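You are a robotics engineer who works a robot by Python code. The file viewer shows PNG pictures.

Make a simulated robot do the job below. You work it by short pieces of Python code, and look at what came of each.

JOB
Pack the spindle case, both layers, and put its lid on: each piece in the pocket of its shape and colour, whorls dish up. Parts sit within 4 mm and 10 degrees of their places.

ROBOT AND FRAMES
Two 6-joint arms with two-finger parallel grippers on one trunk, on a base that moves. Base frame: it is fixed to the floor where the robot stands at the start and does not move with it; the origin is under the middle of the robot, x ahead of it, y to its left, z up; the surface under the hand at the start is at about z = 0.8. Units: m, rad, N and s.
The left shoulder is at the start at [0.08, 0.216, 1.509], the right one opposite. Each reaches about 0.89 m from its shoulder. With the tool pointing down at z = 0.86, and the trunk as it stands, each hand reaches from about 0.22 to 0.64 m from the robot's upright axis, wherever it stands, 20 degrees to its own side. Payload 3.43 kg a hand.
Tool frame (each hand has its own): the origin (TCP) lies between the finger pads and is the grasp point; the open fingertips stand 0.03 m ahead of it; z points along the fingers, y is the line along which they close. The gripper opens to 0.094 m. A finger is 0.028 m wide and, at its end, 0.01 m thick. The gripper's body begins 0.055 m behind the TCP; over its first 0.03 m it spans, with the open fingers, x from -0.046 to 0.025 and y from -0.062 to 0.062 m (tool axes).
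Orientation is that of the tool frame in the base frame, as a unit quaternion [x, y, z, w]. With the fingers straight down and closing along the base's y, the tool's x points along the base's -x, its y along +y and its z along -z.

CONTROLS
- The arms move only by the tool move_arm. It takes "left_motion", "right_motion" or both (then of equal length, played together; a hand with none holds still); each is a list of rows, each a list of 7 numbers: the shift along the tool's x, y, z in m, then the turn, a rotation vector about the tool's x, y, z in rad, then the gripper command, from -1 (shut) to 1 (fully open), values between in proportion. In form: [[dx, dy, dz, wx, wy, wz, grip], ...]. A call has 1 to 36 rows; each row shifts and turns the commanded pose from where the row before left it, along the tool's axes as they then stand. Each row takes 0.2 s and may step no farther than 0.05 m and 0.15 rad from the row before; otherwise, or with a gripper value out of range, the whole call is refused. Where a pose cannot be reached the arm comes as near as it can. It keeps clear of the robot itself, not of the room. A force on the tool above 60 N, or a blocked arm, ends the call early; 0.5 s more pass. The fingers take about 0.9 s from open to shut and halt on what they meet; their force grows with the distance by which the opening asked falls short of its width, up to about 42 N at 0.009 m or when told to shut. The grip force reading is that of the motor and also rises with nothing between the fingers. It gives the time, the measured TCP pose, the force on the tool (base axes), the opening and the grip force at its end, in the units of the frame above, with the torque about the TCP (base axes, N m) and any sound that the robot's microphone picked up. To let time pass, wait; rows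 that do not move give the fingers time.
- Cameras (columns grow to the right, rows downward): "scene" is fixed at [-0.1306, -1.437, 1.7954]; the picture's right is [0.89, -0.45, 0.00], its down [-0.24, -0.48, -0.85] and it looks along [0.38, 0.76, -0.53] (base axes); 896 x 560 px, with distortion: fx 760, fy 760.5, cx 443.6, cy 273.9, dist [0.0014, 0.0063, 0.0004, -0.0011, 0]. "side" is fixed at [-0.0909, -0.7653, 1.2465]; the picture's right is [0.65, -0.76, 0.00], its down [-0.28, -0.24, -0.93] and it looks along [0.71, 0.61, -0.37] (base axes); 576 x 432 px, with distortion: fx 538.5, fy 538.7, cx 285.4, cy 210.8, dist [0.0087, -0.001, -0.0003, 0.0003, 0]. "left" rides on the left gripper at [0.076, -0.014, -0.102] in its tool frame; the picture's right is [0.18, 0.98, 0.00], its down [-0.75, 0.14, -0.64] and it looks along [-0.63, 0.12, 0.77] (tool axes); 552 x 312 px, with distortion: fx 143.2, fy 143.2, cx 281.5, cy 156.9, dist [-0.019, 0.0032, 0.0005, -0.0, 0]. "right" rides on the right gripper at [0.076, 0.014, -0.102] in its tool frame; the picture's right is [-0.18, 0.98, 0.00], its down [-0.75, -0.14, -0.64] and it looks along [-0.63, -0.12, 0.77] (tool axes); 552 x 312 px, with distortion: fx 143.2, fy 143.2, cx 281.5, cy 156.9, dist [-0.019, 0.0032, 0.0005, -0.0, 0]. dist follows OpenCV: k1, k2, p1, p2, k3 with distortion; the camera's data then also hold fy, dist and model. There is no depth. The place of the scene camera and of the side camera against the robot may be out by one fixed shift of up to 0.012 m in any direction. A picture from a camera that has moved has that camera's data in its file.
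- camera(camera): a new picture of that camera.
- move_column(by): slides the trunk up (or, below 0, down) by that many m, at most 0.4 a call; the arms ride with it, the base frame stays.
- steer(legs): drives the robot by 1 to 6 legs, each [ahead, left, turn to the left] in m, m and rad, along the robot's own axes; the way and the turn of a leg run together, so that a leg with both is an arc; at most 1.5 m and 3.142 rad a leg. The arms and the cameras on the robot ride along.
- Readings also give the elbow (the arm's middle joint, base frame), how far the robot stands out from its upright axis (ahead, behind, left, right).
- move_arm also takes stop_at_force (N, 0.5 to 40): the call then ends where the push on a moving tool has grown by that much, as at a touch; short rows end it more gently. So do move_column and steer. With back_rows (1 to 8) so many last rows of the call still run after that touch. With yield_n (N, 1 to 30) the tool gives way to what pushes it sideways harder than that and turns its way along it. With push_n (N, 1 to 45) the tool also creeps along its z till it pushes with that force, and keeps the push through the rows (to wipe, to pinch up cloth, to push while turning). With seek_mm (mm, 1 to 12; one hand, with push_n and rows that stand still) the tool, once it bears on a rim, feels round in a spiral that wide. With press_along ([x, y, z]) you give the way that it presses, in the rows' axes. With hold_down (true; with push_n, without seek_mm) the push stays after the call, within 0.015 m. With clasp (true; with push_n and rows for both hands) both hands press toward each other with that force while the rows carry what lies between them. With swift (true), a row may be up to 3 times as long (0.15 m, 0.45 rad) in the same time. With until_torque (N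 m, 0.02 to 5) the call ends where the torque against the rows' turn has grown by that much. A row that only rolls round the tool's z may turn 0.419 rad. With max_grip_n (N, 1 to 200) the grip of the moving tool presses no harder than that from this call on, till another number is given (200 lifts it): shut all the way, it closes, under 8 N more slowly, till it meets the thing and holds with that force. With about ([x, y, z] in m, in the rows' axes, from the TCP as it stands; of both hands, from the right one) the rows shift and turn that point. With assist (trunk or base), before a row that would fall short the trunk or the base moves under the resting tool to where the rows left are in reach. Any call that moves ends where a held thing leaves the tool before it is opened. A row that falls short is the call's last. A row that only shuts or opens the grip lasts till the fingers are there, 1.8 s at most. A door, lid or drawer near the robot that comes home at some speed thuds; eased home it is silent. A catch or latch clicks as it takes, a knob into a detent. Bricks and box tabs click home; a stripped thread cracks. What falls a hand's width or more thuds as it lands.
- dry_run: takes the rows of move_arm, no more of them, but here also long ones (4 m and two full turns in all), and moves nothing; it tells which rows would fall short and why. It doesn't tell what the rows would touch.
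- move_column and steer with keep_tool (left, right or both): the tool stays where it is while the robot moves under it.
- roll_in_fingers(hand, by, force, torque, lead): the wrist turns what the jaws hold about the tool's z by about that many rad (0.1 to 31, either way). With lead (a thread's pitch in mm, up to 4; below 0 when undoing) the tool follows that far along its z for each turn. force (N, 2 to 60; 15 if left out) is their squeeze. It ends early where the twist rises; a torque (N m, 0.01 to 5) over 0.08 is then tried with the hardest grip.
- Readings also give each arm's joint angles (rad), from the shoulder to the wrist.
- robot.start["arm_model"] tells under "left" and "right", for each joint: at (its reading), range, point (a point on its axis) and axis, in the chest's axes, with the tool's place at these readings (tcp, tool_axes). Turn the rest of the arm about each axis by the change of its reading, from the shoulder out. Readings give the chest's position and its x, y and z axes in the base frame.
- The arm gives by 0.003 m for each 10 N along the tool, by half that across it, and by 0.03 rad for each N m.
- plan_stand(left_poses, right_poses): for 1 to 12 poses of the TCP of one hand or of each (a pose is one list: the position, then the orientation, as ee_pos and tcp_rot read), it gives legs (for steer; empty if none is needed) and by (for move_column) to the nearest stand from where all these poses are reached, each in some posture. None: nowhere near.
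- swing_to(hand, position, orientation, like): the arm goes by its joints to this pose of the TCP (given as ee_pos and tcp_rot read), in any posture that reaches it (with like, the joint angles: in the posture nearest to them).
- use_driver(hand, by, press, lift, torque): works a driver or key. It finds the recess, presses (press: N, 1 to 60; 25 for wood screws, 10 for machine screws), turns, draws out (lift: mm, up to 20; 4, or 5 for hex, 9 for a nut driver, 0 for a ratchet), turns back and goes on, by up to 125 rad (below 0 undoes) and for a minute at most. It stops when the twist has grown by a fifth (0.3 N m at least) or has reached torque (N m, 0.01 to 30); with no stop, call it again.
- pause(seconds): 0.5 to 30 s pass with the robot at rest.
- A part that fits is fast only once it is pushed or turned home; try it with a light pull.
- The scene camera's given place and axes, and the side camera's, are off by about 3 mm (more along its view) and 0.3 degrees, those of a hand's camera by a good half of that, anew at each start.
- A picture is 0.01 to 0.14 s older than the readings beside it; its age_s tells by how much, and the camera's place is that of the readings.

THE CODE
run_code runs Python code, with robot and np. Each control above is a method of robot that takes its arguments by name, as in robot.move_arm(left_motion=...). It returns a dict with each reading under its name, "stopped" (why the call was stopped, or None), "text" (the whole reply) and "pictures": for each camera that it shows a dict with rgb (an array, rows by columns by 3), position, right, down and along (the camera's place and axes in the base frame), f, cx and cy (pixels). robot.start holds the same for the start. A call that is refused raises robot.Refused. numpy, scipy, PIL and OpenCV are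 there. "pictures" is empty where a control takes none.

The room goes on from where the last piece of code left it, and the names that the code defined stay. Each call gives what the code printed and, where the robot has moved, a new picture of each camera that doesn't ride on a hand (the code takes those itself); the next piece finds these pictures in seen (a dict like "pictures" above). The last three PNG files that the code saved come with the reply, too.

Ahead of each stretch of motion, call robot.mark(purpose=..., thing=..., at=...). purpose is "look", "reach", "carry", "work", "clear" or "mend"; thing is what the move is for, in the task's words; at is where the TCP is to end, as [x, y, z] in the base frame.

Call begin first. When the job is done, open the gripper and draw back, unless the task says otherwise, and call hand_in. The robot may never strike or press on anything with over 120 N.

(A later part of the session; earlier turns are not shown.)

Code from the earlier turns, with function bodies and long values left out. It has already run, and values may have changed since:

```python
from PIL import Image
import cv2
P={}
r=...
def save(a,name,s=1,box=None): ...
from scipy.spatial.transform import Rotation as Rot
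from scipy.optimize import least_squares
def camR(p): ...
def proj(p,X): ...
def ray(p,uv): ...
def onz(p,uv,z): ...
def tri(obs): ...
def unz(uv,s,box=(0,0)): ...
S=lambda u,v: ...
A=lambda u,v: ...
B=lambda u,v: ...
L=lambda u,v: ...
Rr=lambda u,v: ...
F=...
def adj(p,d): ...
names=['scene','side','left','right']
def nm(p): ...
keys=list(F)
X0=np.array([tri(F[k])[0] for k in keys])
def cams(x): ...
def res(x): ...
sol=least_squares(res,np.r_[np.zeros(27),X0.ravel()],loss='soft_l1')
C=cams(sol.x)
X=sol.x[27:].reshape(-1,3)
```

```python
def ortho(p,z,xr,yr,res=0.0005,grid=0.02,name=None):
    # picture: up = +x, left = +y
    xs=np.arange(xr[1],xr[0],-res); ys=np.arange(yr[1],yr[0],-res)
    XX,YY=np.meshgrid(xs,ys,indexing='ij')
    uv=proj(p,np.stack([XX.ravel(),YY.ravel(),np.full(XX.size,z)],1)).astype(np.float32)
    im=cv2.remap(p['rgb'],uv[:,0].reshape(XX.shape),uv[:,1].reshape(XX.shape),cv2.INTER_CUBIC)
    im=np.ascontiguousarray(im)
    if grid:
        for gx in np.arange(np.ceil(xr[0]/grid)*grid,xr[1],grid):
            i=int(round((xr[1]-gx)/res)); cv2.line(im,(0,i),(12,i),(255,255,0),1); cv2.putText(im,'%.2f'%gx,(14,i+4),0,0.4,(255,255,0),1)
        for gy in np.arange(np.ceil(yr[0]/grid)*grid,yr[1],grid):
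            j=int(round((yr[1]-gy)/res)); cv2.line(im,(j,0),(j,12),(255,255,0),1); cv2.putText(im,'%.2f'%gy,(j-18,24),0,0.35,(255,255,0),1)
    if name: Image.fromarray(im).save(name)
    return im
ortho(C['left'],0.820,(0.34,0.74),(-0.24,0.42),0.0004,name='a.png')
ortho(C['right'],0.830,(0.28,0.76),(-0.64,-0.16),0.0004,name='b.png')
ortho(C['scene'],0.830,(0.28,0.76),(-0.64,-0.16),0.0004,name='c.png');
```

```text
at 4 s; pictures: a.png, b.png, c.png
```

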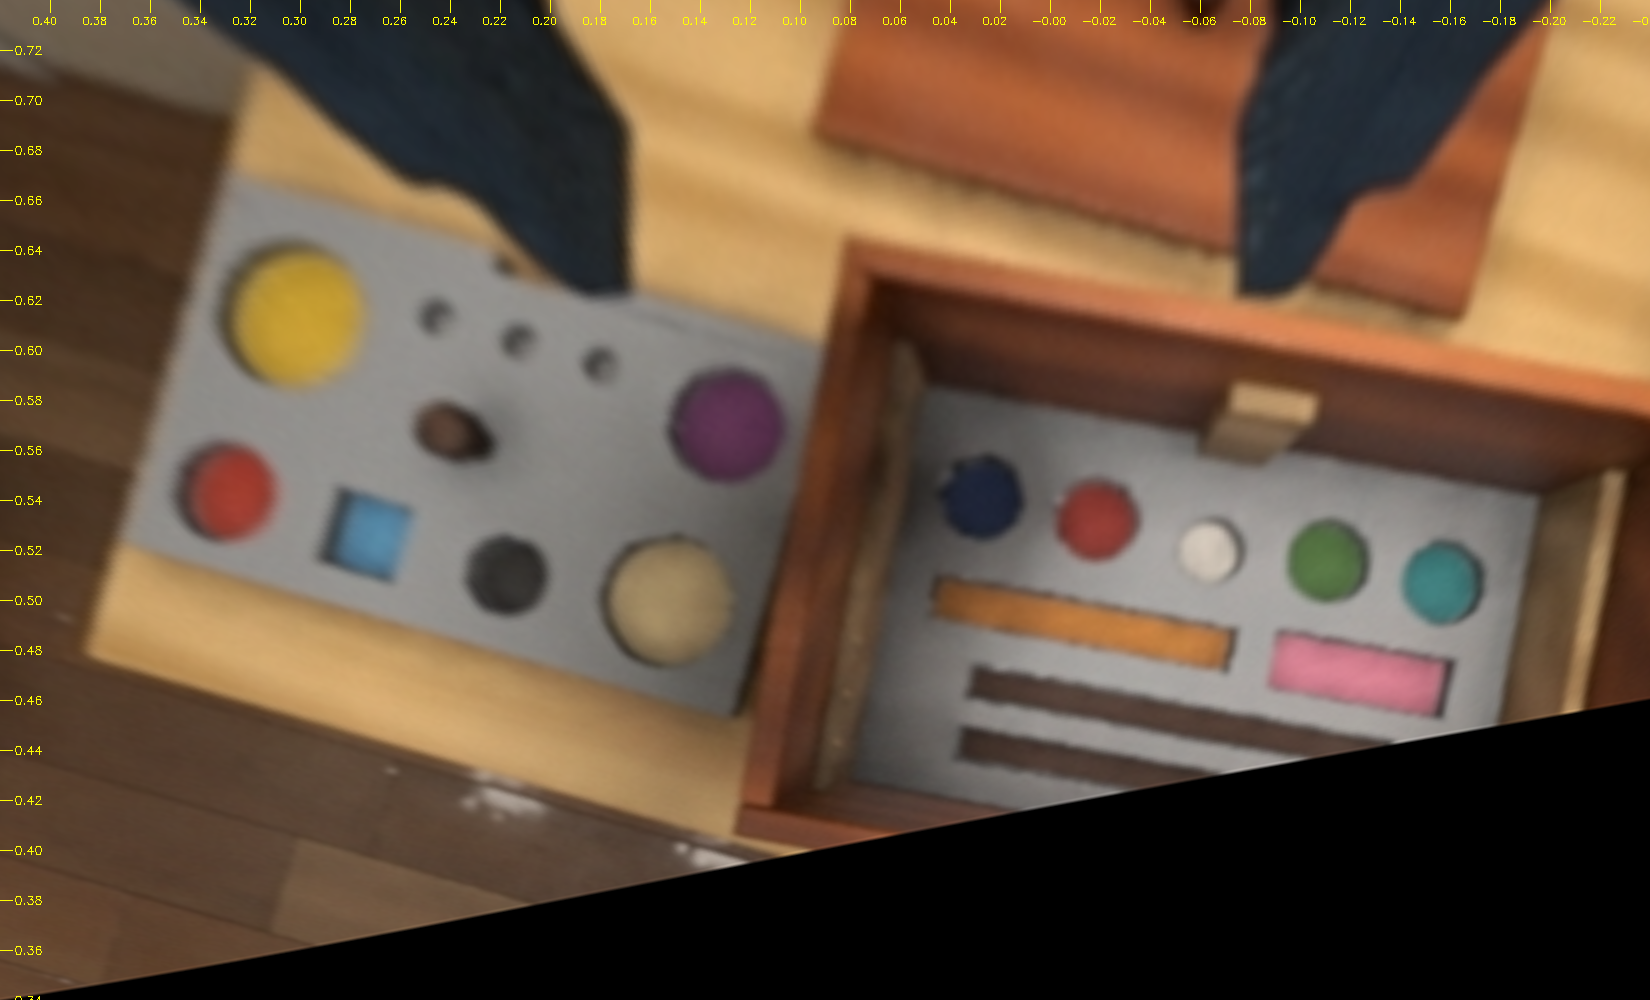

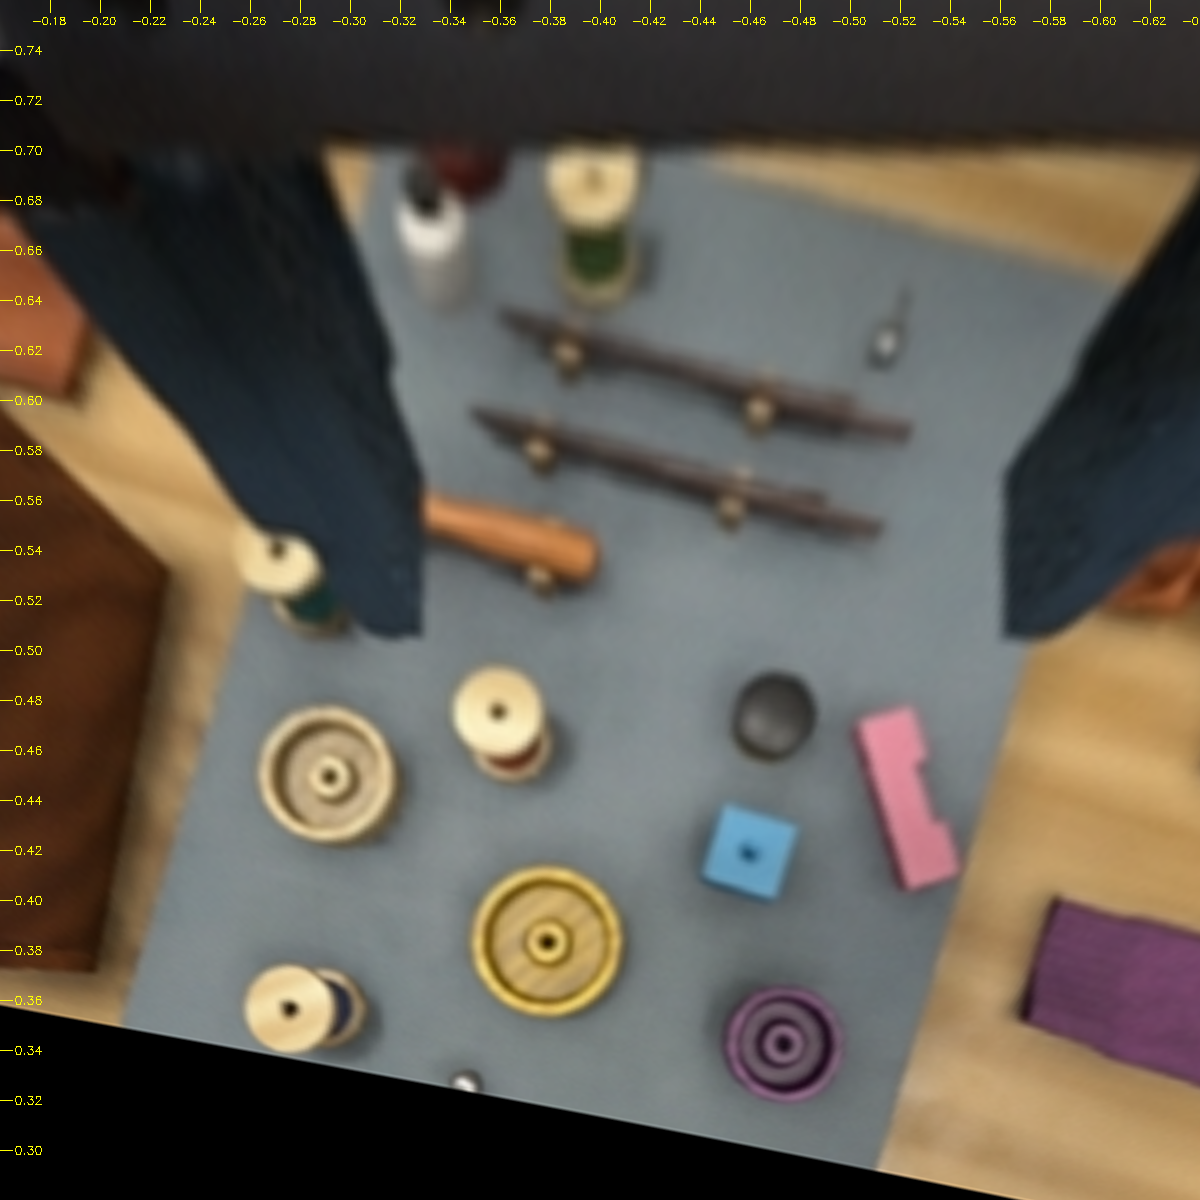

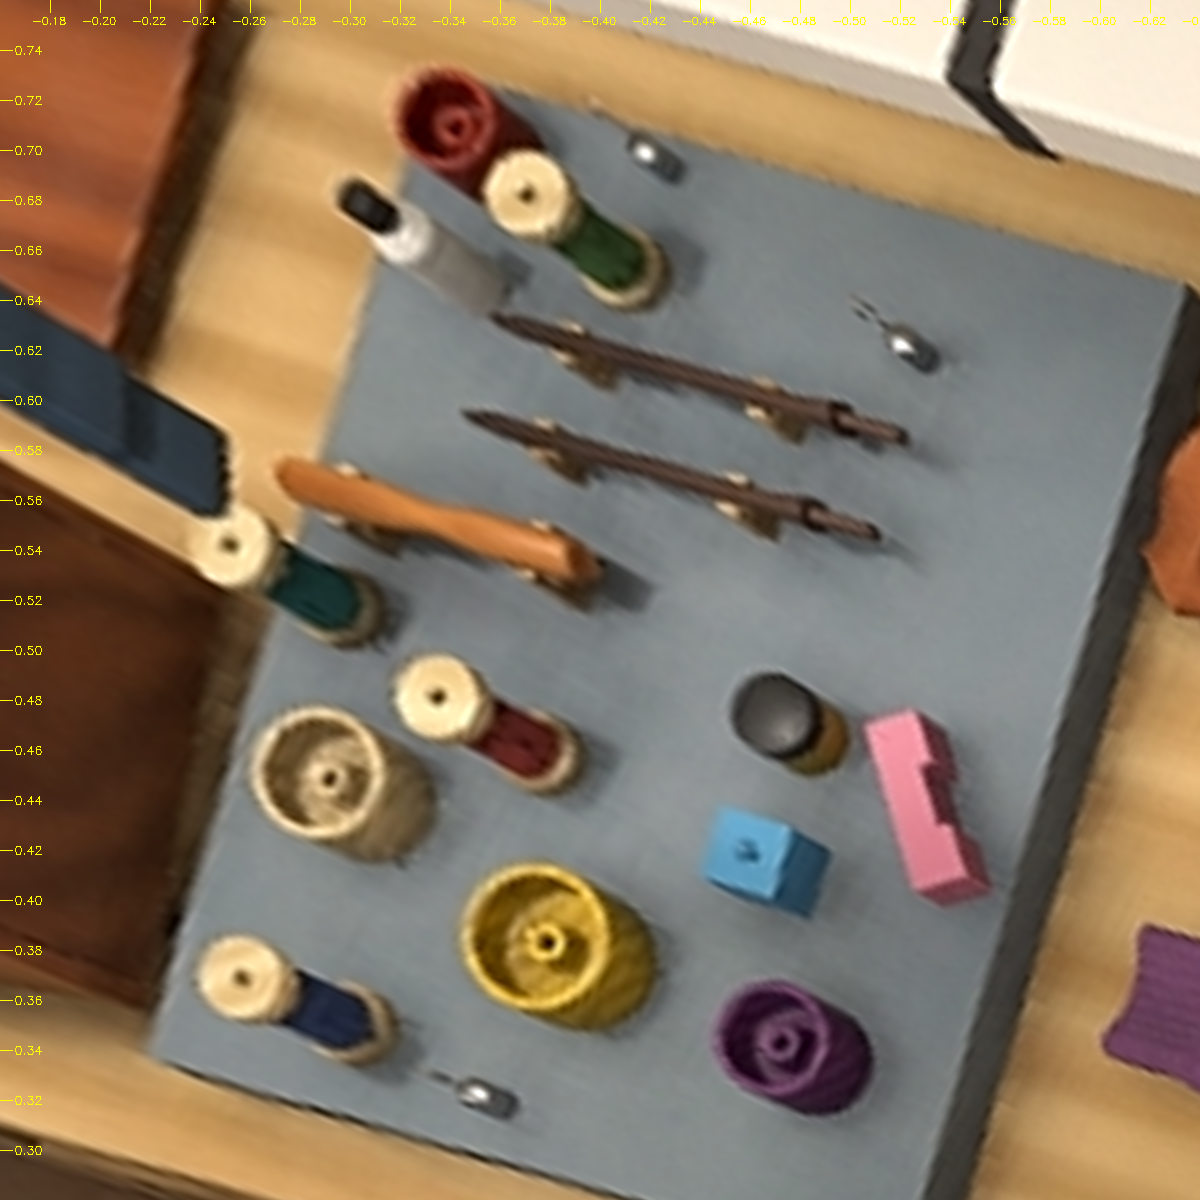

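```python
save(P['side']['rgb'],'a.png',6,(270,0,576,220))
save(P['scene']['rgb'],'b.png',7,(400,150,600,320))
X,e=tri([(C['scene'],np.array([557.,248.])),(C['side'],np.array([534.,57.5]))]);print('shelf',X,e)
for uv in [(557,248),(629,363),(800,560)]: print(onz(C['scene'],uv,X[2]))
for uv in [(569,122),(652,215)]: print([onz(C['scene'],uv,z) for z in (1.35,1.4,1.45)])
for uv in [(345,520),(335,475),(310,440),(285,425),(200,445),(118,535)]: print('base',[onz(C['scene'],uv,z) for z in (0.2,0.3)])
r=robot.camera(camera='right'); print({k:v for k,v in r.items() if k!='pictures'})
```

```text
shelf [ 0.4945 -0.5866  1.1806] [array([-0.1, -0.3]), array([0.2, 0.4])]
[ 0.4942 -0.5874  1.1806]
[ 0.4135 -0.8693  1.1806]
[ 0.3716 -1.1751  1.1806]
[array([ 0.5585, -0.5025,  1.35  ]), array([ 0.4796, -0.6092,  1.4   ]), array([ 0.4008, -0.7158,  1.45  ])]
[array([ 0.469, -0.81 ,  1.35 ]), array([ 0.4004, -0.8815,  1.4   ]), array([ 0.3318, -0.953 ,  1.45  ])]
base [array([ 0.2323, -0.1346,  0.2   ]), array([ 0.2093, -0.2166,  0.3   ])]
base [array([0.2616, 0.0229, 0.2   ]), array([ 0.2368, -0.069 ,  0.3   ])]
base [array([0.2426, 0.1834, 0.2   ]), array([0.219 , 0.0814, 0.3   ])]
base [array([0.1958, 0.2769, 0.2   ]), array([0.1752, 0.169 , 0.3   ])]
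base [array([-0.047 ,  0.3081,  0.2   ]), array([-0.0524,  0.1982,  0.3   ])]
base [array([-0.2975,  0.082 ,  0.2   ]), array([-0.2871, -0.0137,  0.3   ])]
{'stopped': None, 'text': 'taken', 'taken': ''}
at 4 s; pictures: a.png, b.png
```

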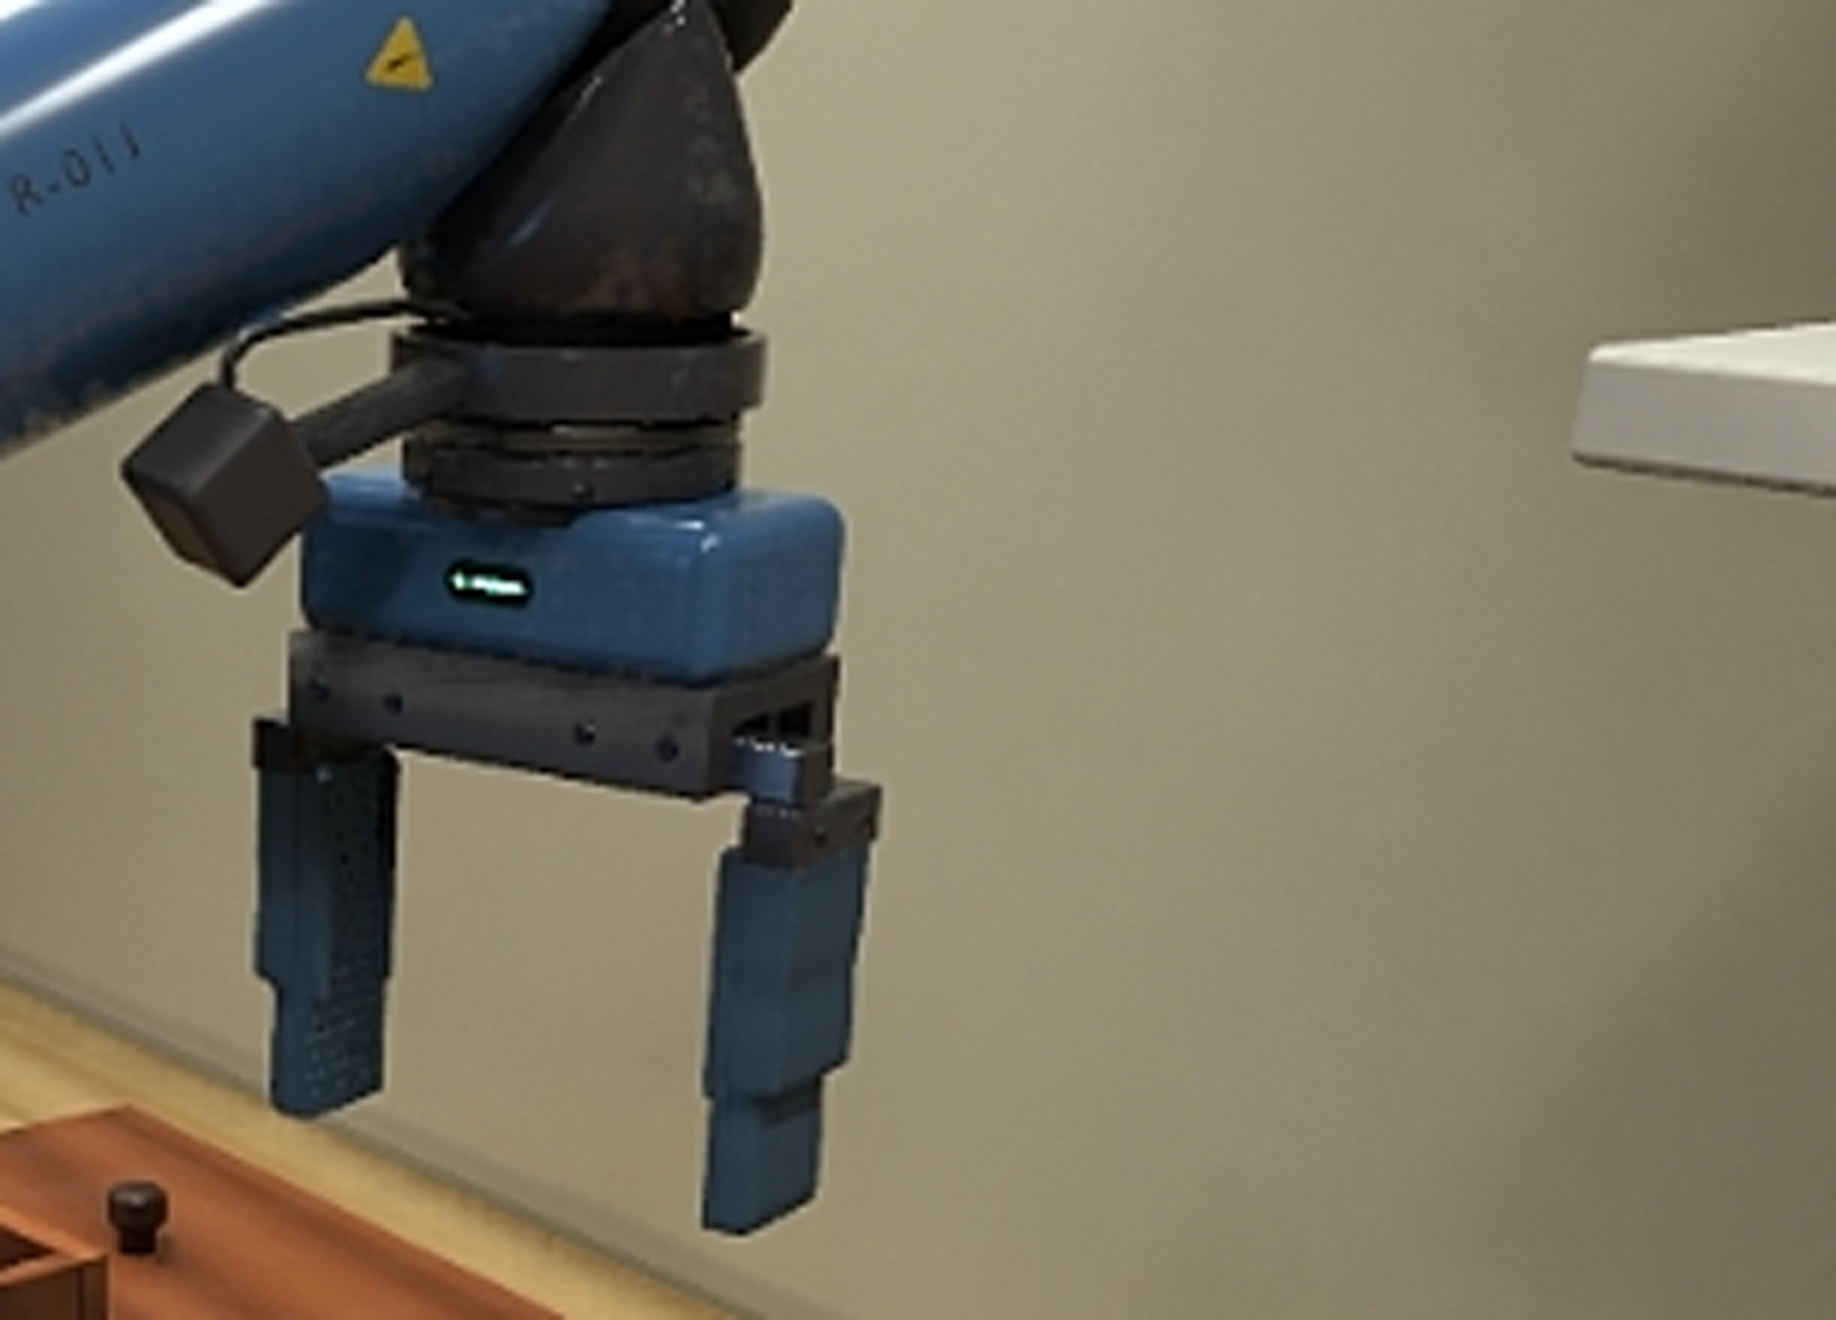

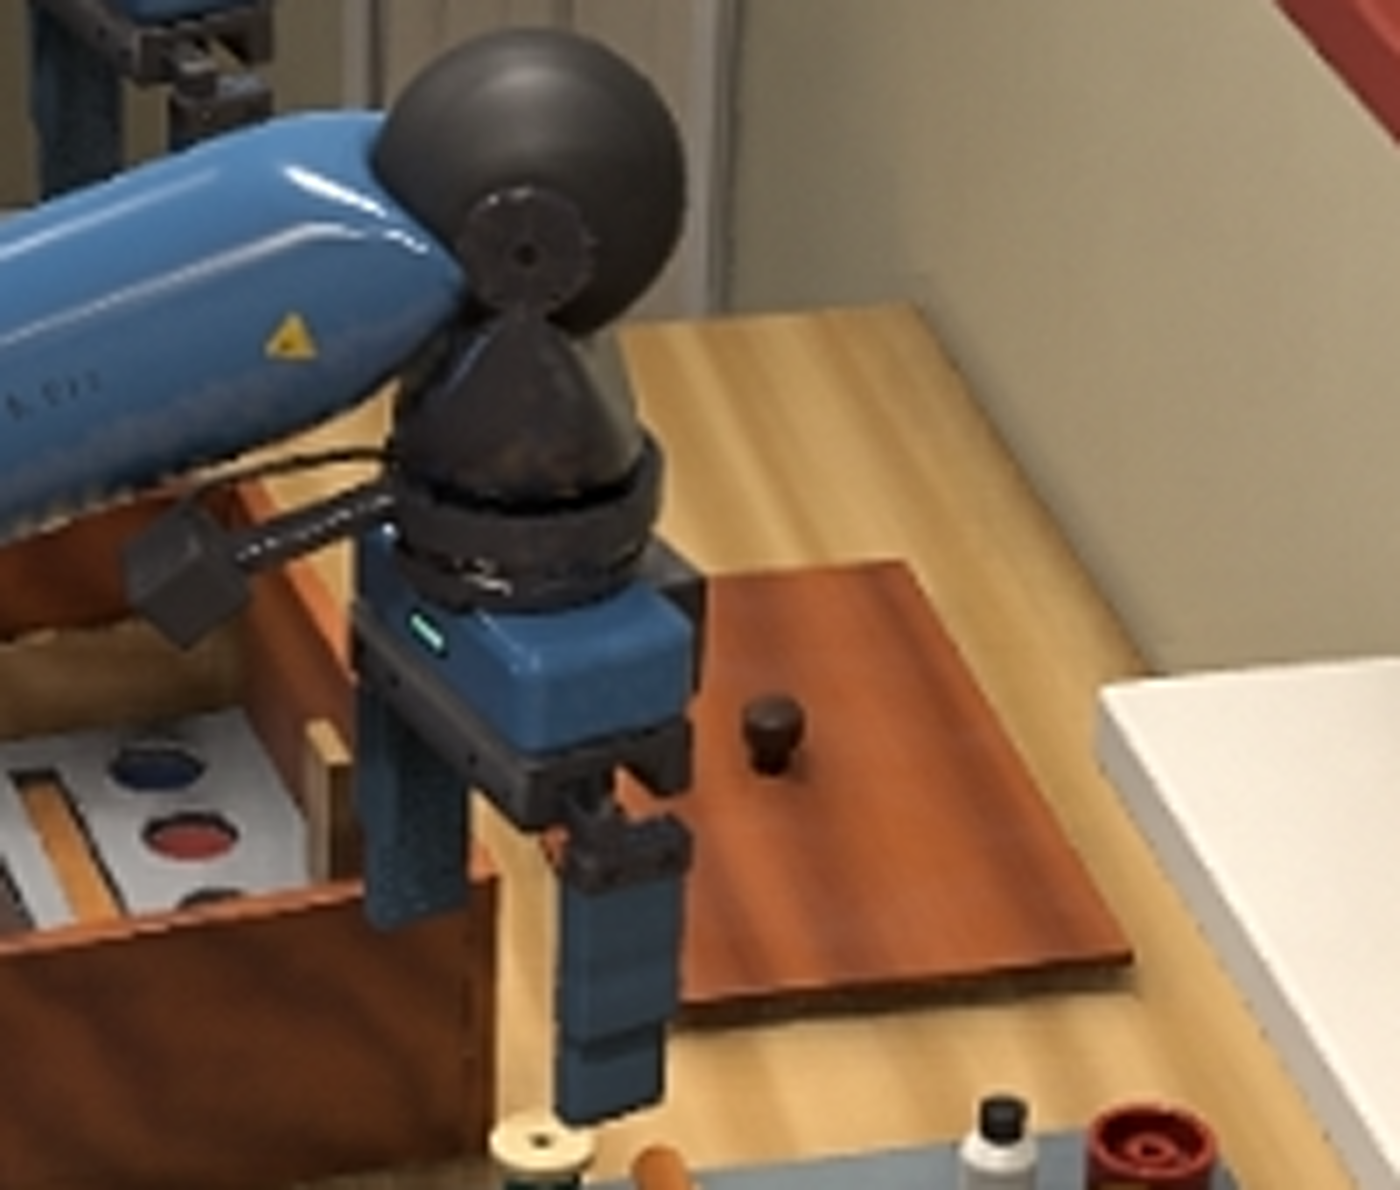

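```python
def box(x0,x1,y0,y1,z0,z1):
    V=np.array([[x,y,z] for x in(x0,x1) for y in(y0,y1) for z in(z0,z1)])
    E=[(i,j) for i in range(8) for j in range(i+1,8) if bin(i^j).count('1')==1]
    return [np.linspace(V[i],V[j],8) for i,j in E]
def grip_model(w):
    h=w/2; L_=[]
    for s in (1,-1):
        L_+=box(-.014,.014,s*h,s*(h+.010),0.002,.03)+box(-.015,.015,s*h,s*(h+.015),-.045,0.002)
    L_+=box(-.025,.025,-.052,.052,-.075,-.055)
    return L_
def draw(p,curves,s,bx,name=None,col=(0,255,0),th=1):
    a=p['rgb'][bx[1]:bx[3],bx[0]:bx[2]]
    a=cv2.resize(a,None,fx=s,fy=s,interpolation=cv2.INTER_CUBIC)
    for c in curves:
        uv=(proj(p,c)-np.array(bx[:2])+0.5)*s-0.5
        if not np.all(np.isfinite(uv)) or np.abs(uv).max()>2e4: continue
        if len(uv)==1: cv2.circle(a,tuple(np.round(uv[0]).astype(int)),2,col,-1)
        else: cv2.polylines(a,[np.round(uv*16).astype(np.int32)],False,col,th,cv2.LINE_AA,4)
    if name: Image.fromarray(a).save(name)
    return a
CAMOFF={'right':np.array([0.076,0.014,-0.102]),'left':np.array([0.076,-0.014,-0.102])}
R0=np.diag([-1.,1,-1])
tcp=np.array([0.4354,-0.4219,1.0490])
G=[tcp+g@R0.T for g in grip_model(0.094)]
draw(C['side'],G,7,(280,60,440,220),'a.png')
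t2=P['right']['position']-R0@CAMOFF['right']; print(t2)
draw(P['right'],[t2+g@R0.T for g in grip_model(0.094)],5,(150,90,420,240),'b.png')
t3=P['left']['position']-R0@CAMOFF['left']; print(t3)
draw(P['left'],[t3+g@R0.T for g in grip_model(0.094)],5,(140,90,410,240),'c.png');
print(r['pictures']['right']['position'],r['pictures']['right']['along'])
print(robot.start['text'])
```

```text
[ 0.4347 -0.4221  1.0481]
[0.5421 0.0246 1.0493]
[ 0.3587 -0.4081  1.1501] [ 0.6302 -0.1176 -0.7675]
time_s: 0.0
left_ee_pos: [0.5425, 0.0259, 1.0485]
left_tcp_rot: [0.001, 1.0, 0.0, 0.0]
left_contact_force: [0.7, 1.0, -0.5]
left_torque: [0.0, -0.02, -0.03]
left_width: 0.0937
left_grip_force: 0.1
left_joint angles: [-0.389, 0.433, 0.0, 1.438, 0.0, -1.871, 0.389]
left_elbow: [0.2506, 0.1464, 1.1948]
right_ee_pos: [0.4366, -0.4232, 1.0493]
right_tcp_rot: [0.0, 1.0, 0.0, 0.0]
right_contact_force: [0.2, 0.2, 0.3]
right_torque: [0.0, -0.01, 0.02]
right_width: 0.0941
right_grip_force: 0.1
right_joint angles: [0.525, 0.192, 0.0, 1.792, 0.0, -1.984, -0.525]
right_elbow: [0.1718, -0.2699, 1.161]
trunk travel left (down, up): [-0.84, 0.0]
robot x, y, heading: [-0.0015, 0.0034, 0.001]
stands out: [0.593, 0.332, 0.307, 0.484]
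chest position: [0.0005, 0.0006, 1.5081]
chest axes: [[1.0, 0.0, -0.0002], [0.0, 1.0, 0.0001], [0.0002, -0.0001, 1.0]]
at 4 s; pictures: a.png, b.png, c.png
```

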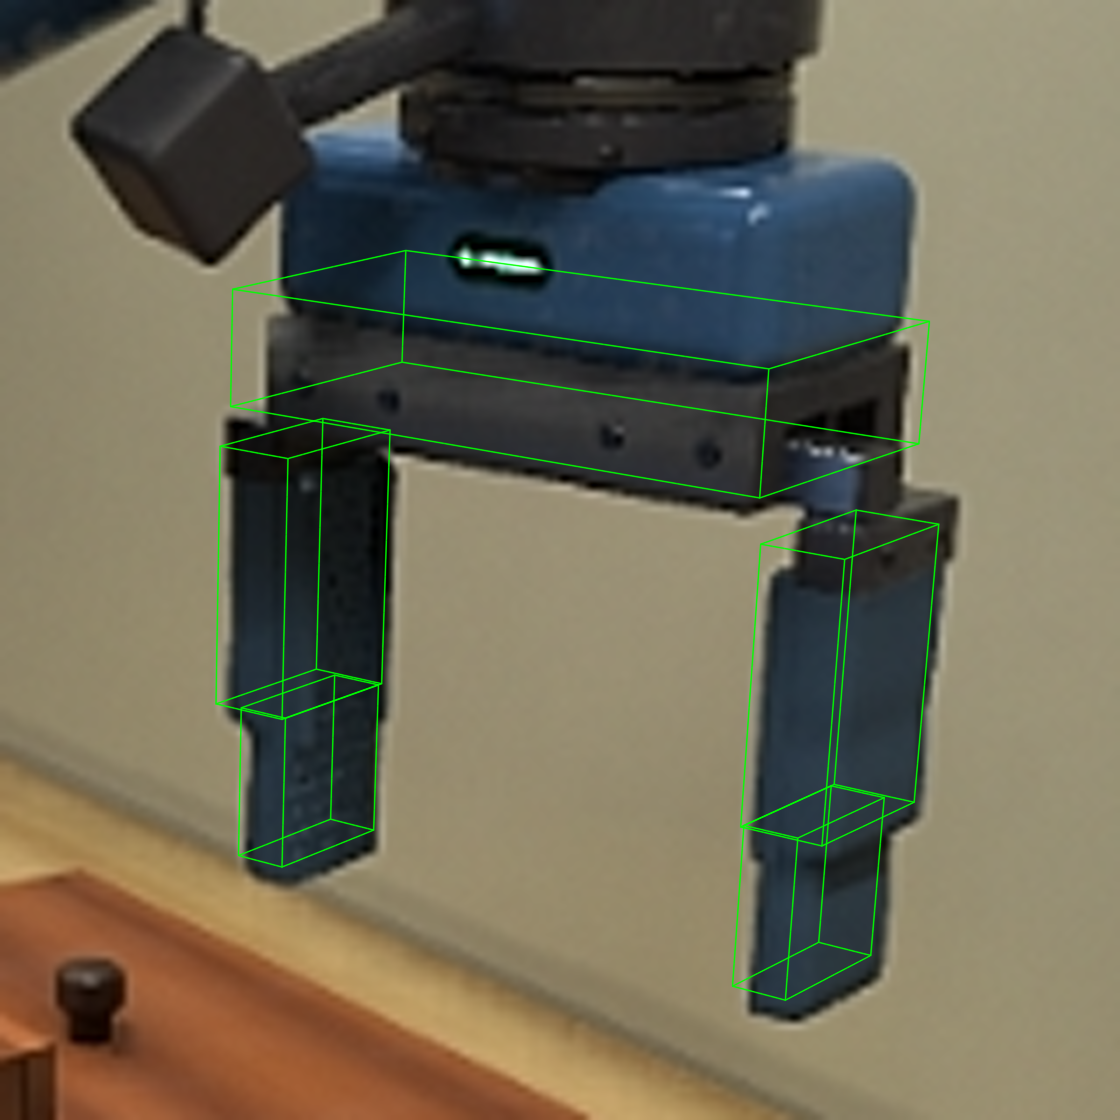

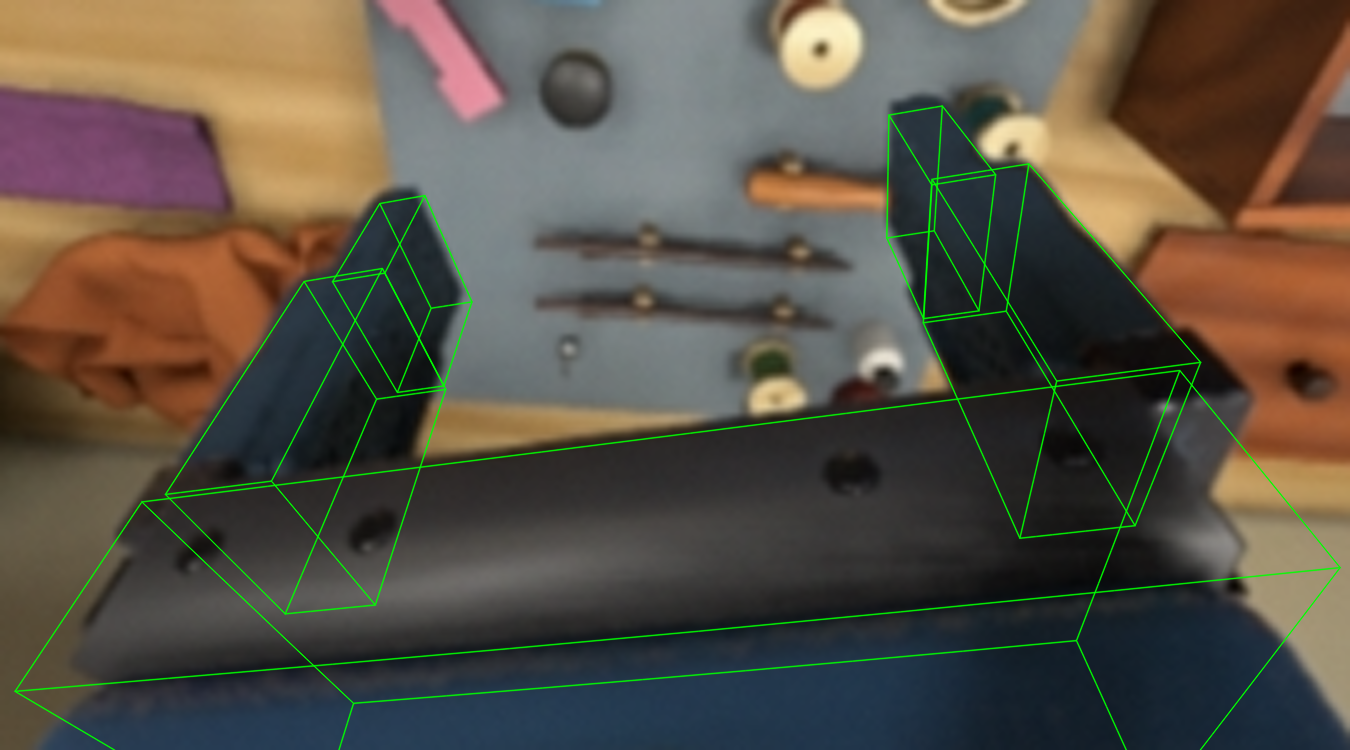

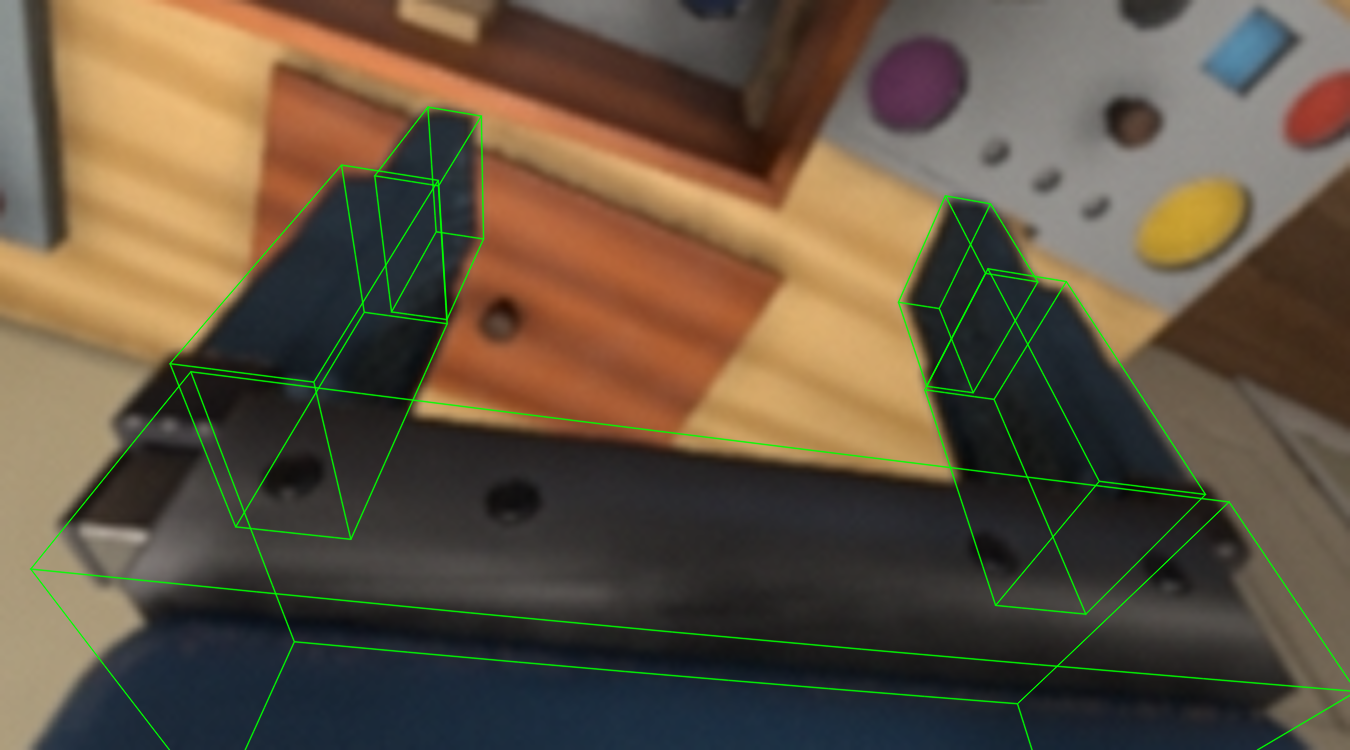

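```python
save(P['scene']['rgb'],'a.png',4,(90,330,430,560))
def Ryaw(deg):  # tool down, turned by deg about the vertical from the start orientation
    return Rot.from_euler('z',deg,degrees=True).as_matrix()@R0
def pose(p,deg): return list(p)+list(Rot.from_matrix(Ryaw(deg)).as_quat())
pl=[pose([0.706,-0.411,0.852],-100),pose([0.71,-0.341,0.855],-100),pose([0.662,-0.398,0.875],-100),pose([0.628,-0.515,0.852],-100),pose([0.326,-0.345,0.852],-100),pose([0.343,-0.473,0.852],-100),
    pose([0.541,0.028,0.87],-100),pose([0.541,0.028,0.98],-100),pose([0.46,-0.2,0.98],-100),pose([0.43,-0.05,0.85],-100)]
r=robot.plan_stand(right_poses=pl); print(r)
r=robot.plan_stand(right_poses=pl+[pose([0.741,-0.06,0.85],-100)],left_poses=[pose([0.555,0.225,0.85],-16),pose([0.484,-0.058,0.98],-10),pose([0.484,-0.058,0.91],-10)][:1]); print(r)
```

```text
{'stopped': None, 'text': 'legs: None\nby: None', 'legs': None, 'by': None, 'pictures': {}}
{'stopped': None, 'text': 'legs: None\nby: None', 'legs': None, 'by': None, 'pictures': {}}
at 4 s; pictures: scene, side, a.png
```

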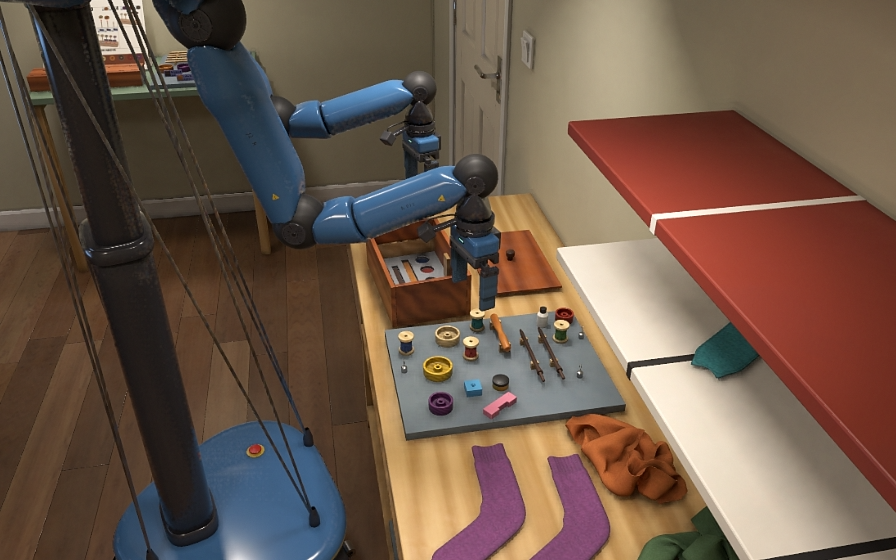

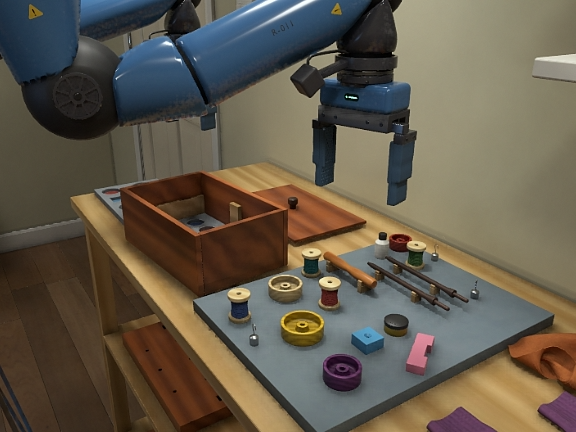

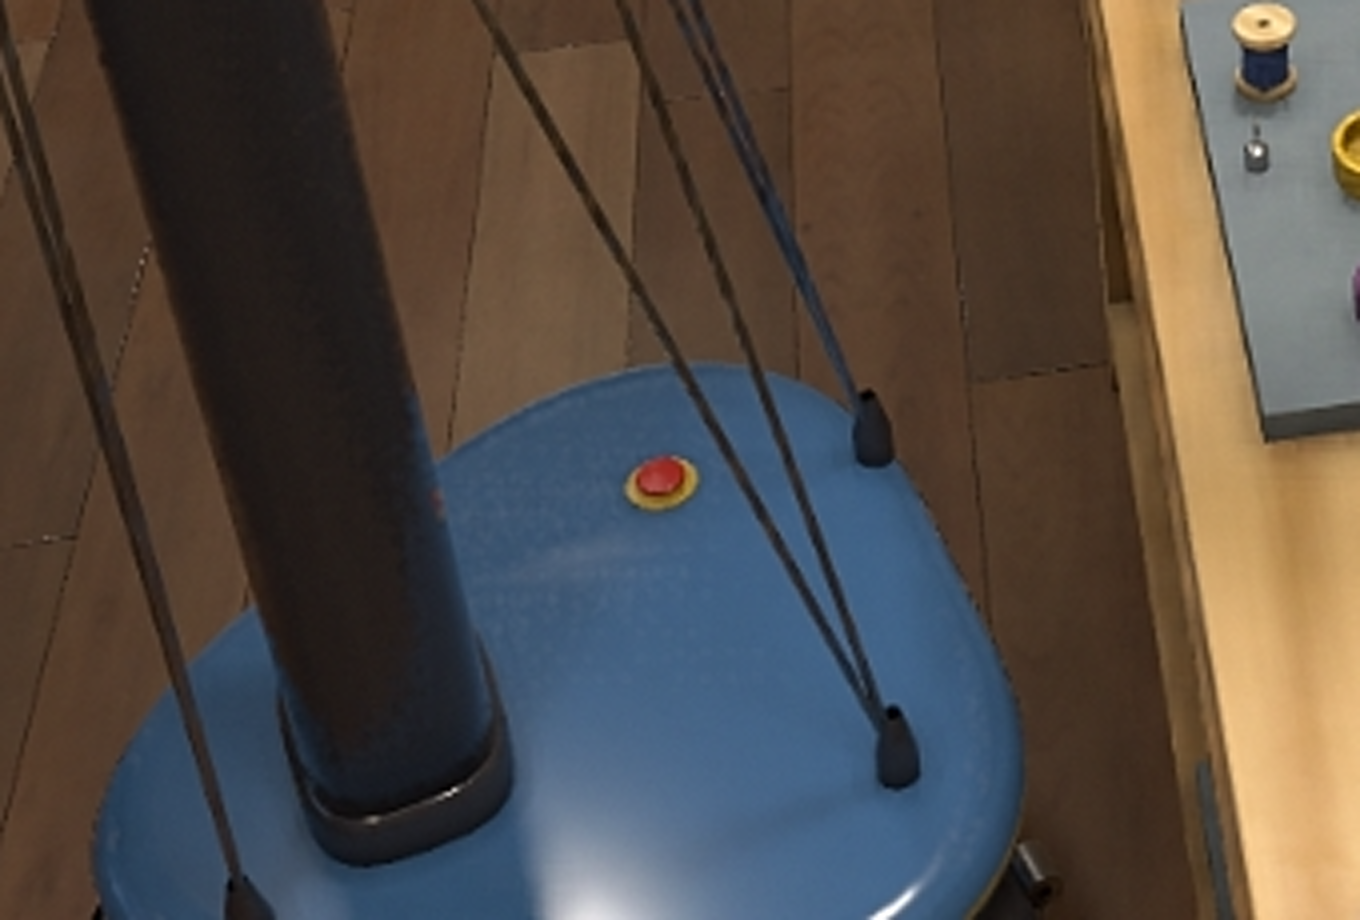

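```python
U=lambda u,v: unz((u,v),4,(90,330))
for z in (0.15,0.2,0.25,0.3):
    print(z,onz(C['scene'],U(875,458),z),onz(C['scene'],U(897,778),z))
out=[(440,465),(520,412),(600,378),(700,365),(790,380),(860,425),(920,500),(980,610),(1015,700),(1025,770),(1015,830),(980,905),(95,860),(110,790),(160,700),(250,610)]
for z in (0.15,0.2):
    pts=onz(C['scene'],[U(*o) for o in out],z); print(z); print(np.c_[pts[:,:2],np.hypot(pts[:,0],pts[:,1]),pts[:,:2]@[0.9636,-0.267]])
print('caster',[onz(C['scene'],U(1060,885),z) for z in (0.02,0.05,0.1)])
# table edge
for uv in [(350,262),(372,420),(391,555)]: 
    q=onz(C['scene'],uv,0.8); print(q,q[:2]@[0.9636,-0.267])
for uv in [(52,287),(600,1040),(1000,1450)]:
    q=onz(C['side'],unz(uv,5,(60,140)),0.8); print(q,q[:2]@[0.9636,-0.267])
```

```text
0.15 [0.2447 0.2202 0.15  ] [ 0.1653 -0.069   0.15  ]
0.2 [0.2331 0.1696 0.2   ] [ 0.1562 -0.1107  0.2   ]
0.25 [0.2216 0.119  0.25  ] [ 0.1471 -0.1525  0.25  ]
0.3 [0.2101 0.0684 0.3   ] [ 0.138  -0.1942  0.3   ]
0.15
[[-0.0461  0.3599  0.3628 -0.1405]
 [ 0.0195  0.3888  0.3893 -0.085 ]
 [ 0.0828  0.3979  0.4065 -0.0265]
 [ 0.1553  0.3772  0.4079  0.0489]
 [ 0.2125  0.3295  0.3921  0.1168]
 [ 0.2454  0.2584  0.3564  0.1675]
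 [ 0.2607  0.1642  0.3081  0.2074]
 [ 0.264   0.0442  0.2677  0.2426]
 [ 0.258  -0.0426  0.2615  0.26  ]
 [ 0.2434 -0.1013  0.2636  0.2615]
 [ 0.2206 -0.1439  0.2633  0.2509]
 [ 0.1806 -0.1882  0.2608  0.2243]
 [-0.317   0.1033  0.3334 -0.3331]
 [-0.3016  0.1575  0.3402 -0.3327]
 [-0.2619  0.2217  0.3431 -0.3115]
 [-0.1944  0.2773  0.3387 -0.2614]]
0.2
[[-0.0487  0.305   0.3089 -0.1284]
 [ 0.0149  0.333   0.3334 -0.0746]
 [ 0.0762  0.3419  0.3503 -0.0179]
 [ 0.1465  0.3218  0.3536  0.0552]
 [ 0.202   0.2756  0.3417  0.121 ]
 [ 0.2339  0.2067  0.3121  0.1702]
 [ 0.2487  0.1153  0.2741  0.2088]
 [ 0.2519 -0.001   0.2519  0.243 ]
 [ 0.2461 -0.0852  0.2604  0.2599]
 [ 0.2319 -0.142   0.2719  0.2614]
 [ 0.2098 -0.1833  0.2786  0.2511]
 [ 0.171  -0.2263  0.2837  0.2252]
 [-0.3114  0.0563  0.3165 -0.3151]
 [-0.2964  0.1089  0.3158 -0.3147]
 [-0.2579  0.1711  0.3095 -0.2942]
 [-0.1926  0.225   0.2961 -0.2456]]
caster [array([ 0.2603, -0.0987,  0.02  ]), array([ 0.2536, -0.1214,  0.05  ]), array([ 0.2425, -0.1593,  0.1   ])]
[0.3864 0.1215 0.8   ] 0.33988285457451844
[ 0.2207 -0.4312  0.8   ] 0.32782658079676413
[ 0.1342 -0.7214  0.8   ] 0.32192617992972095
[0.4723 0.399  0.8   ] 0.3485517377366654
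[ 0.2682 -0.2608  0.8   ] 0.3280466282473698
[ 0.2313 -0.444   0.8   ] 0.3414632875291684
at 4 s; pictures: none, as the robot has not moved
```

```python
VIEWS=[]
def snap(c,tag,rd=None):
    p=dict(robot.camera(camera=c)['pictures'][c]); p['cam']=c; p['tag']=tag; p['rd']=rd
    VIEWS.append(p); return p
for c in names:
    P[c]['cam']=c; P[c]['tag']='start'; P[c]['rd']=None; VIEWS.append(P[c])
def brief(r,hs=('right',)):
    s='t=%.1f stop=%s'%(r['time_s'],r['stopped'])
    for h in hs:
        s+=' | %s p=%s q=%s F=%s w=%.4f g=%.1f'%(h[0],np.array(r[h+'_ee_pos']),np.array(r[h+'_tcp_rot']),np.array(r[h+'_contact_force']),r[h+'_width'],r[h+'_grip_force'])
    print(s,'chest',r['chest position'])
robot.mark(purpose='reach',thing='pink gauge',at=[0.435,-0.422,0.96])
r=robot.move_column(by=-0.088); print(r['text'])
snap('left','low',r);snap('right','low',r);snap('side','low',r);snap('scene','low',r)
robot.mark(purpose='reach',thing='pink gauge',at=[0.432,-0.522,0.96])
r=robot.steer(legs=[[-0.003,-0.10,0]]); print(r['text'])
snap('left','stand1',r);snap('right','stand1',r);snap('side','stand1',r);snap('scene','stand1',r)
save(VIEWS[4]['rgb'],'a.png',2.5);save(VIEWS[8]['rgb'],'b.png',2.5);save(VIEWS[9]['rgb'],'c.png',2.5)
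```

```text
time_s: 5.4
left_ee_pos: [0.5423, 0.0255, 0.9605]
left_tcp_rot: [0.001, 1.0, 0.0, 0.0]
left_contact_force: [-0.6, 0.5, -0.1]
left_torque: [0.0, 0.01, 0.01]
left_width: 0.0937
left_grip_force: 0.0
left_joint angles: [-0.389, 0.435, 0.0, 1.436, 0.0, -1.871, 0.389]
left_elbow: [0.2516, 0.1438, 1.1091]
right_ee_pos: [0.435, -0.4219, 0.9606]
right_tcp_rot: [0.0, 1.0, 0.0, 0.0]
right_contact_force: [0.5, 0.3, 0.1]
right_torque: [-0.01, 0.0, 0.01]
right_width: 0.0941
right_grip_force: 0.2
right_joint angles: [0.525, 0.192, 0.0, 1.792, 0.0, -1.984, -0.525]
right_elbow: [0.1727, -0.2676, 1.0712]
trunk travel left (down, up): [-0.752, 0.088]
robot x, y, heading: [-0.0015, 0.0034, 0.001]
stands out: [0.593, 0.332, 0.307, 0.484]
chest position: [0.0016, -0.0007, 1.4206]
chest axes: [[1.0, 0.0, -0.0001], [0.0, 1.0, 0.0001], [0.0001, -0.0001, 1.0]]
time_s: 6.8
left_ee_pos: [0.54, -0.0695, 0.9611]
left_tcp_rot: [0.0, 1.0, -0.002, 0.0]
left_contact_force: [-0.1, 0.3, 0.1]
left_torque: [-0.02, 0.03, 0.01]
left_width: 0.0937
left_grip_force: 0.1
left_joint angles: [-0.389, 0.435, 0.0, 1.435, 0.0, -1.869, 0.389]
left_elbow: [0.2514, 0.0449, 1.1082]
right_ee_pos: [0.4318, -0.5158, 0.9617]
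right_tcp_rot: [0.001, 1.0, -0.002, 0.0]
right_contact_force: [-0.4, 0.9, 1.1]
right_torque: [-0.01, 0.02, 0.0]
right_width: 0.0941
right_grip_force: 0.0
right_joint angles: [0.525, 0.19, 0.0, 1.791, 0.0, -1.983, -0.525]
right_elbow: [0.1677, -0.3661, 1.0712]
trunk travel left (down, up): [-0.753, 0.087]
robot x, y, heading: [-0.0036, -0.101, 0.002]
stands out: [0.593, 0.336, 0.349, 0.48]
chest position: [-0.0032, -0.0932, 1.4208]
chest axes: [[1.0, 0.0004, -0.0001], [-0.0004, 1.0, -0.004], [0.0001, 0.004, 1.0]]
at 7 s; pictures: scene, side, a.png, b.png, c.png
```

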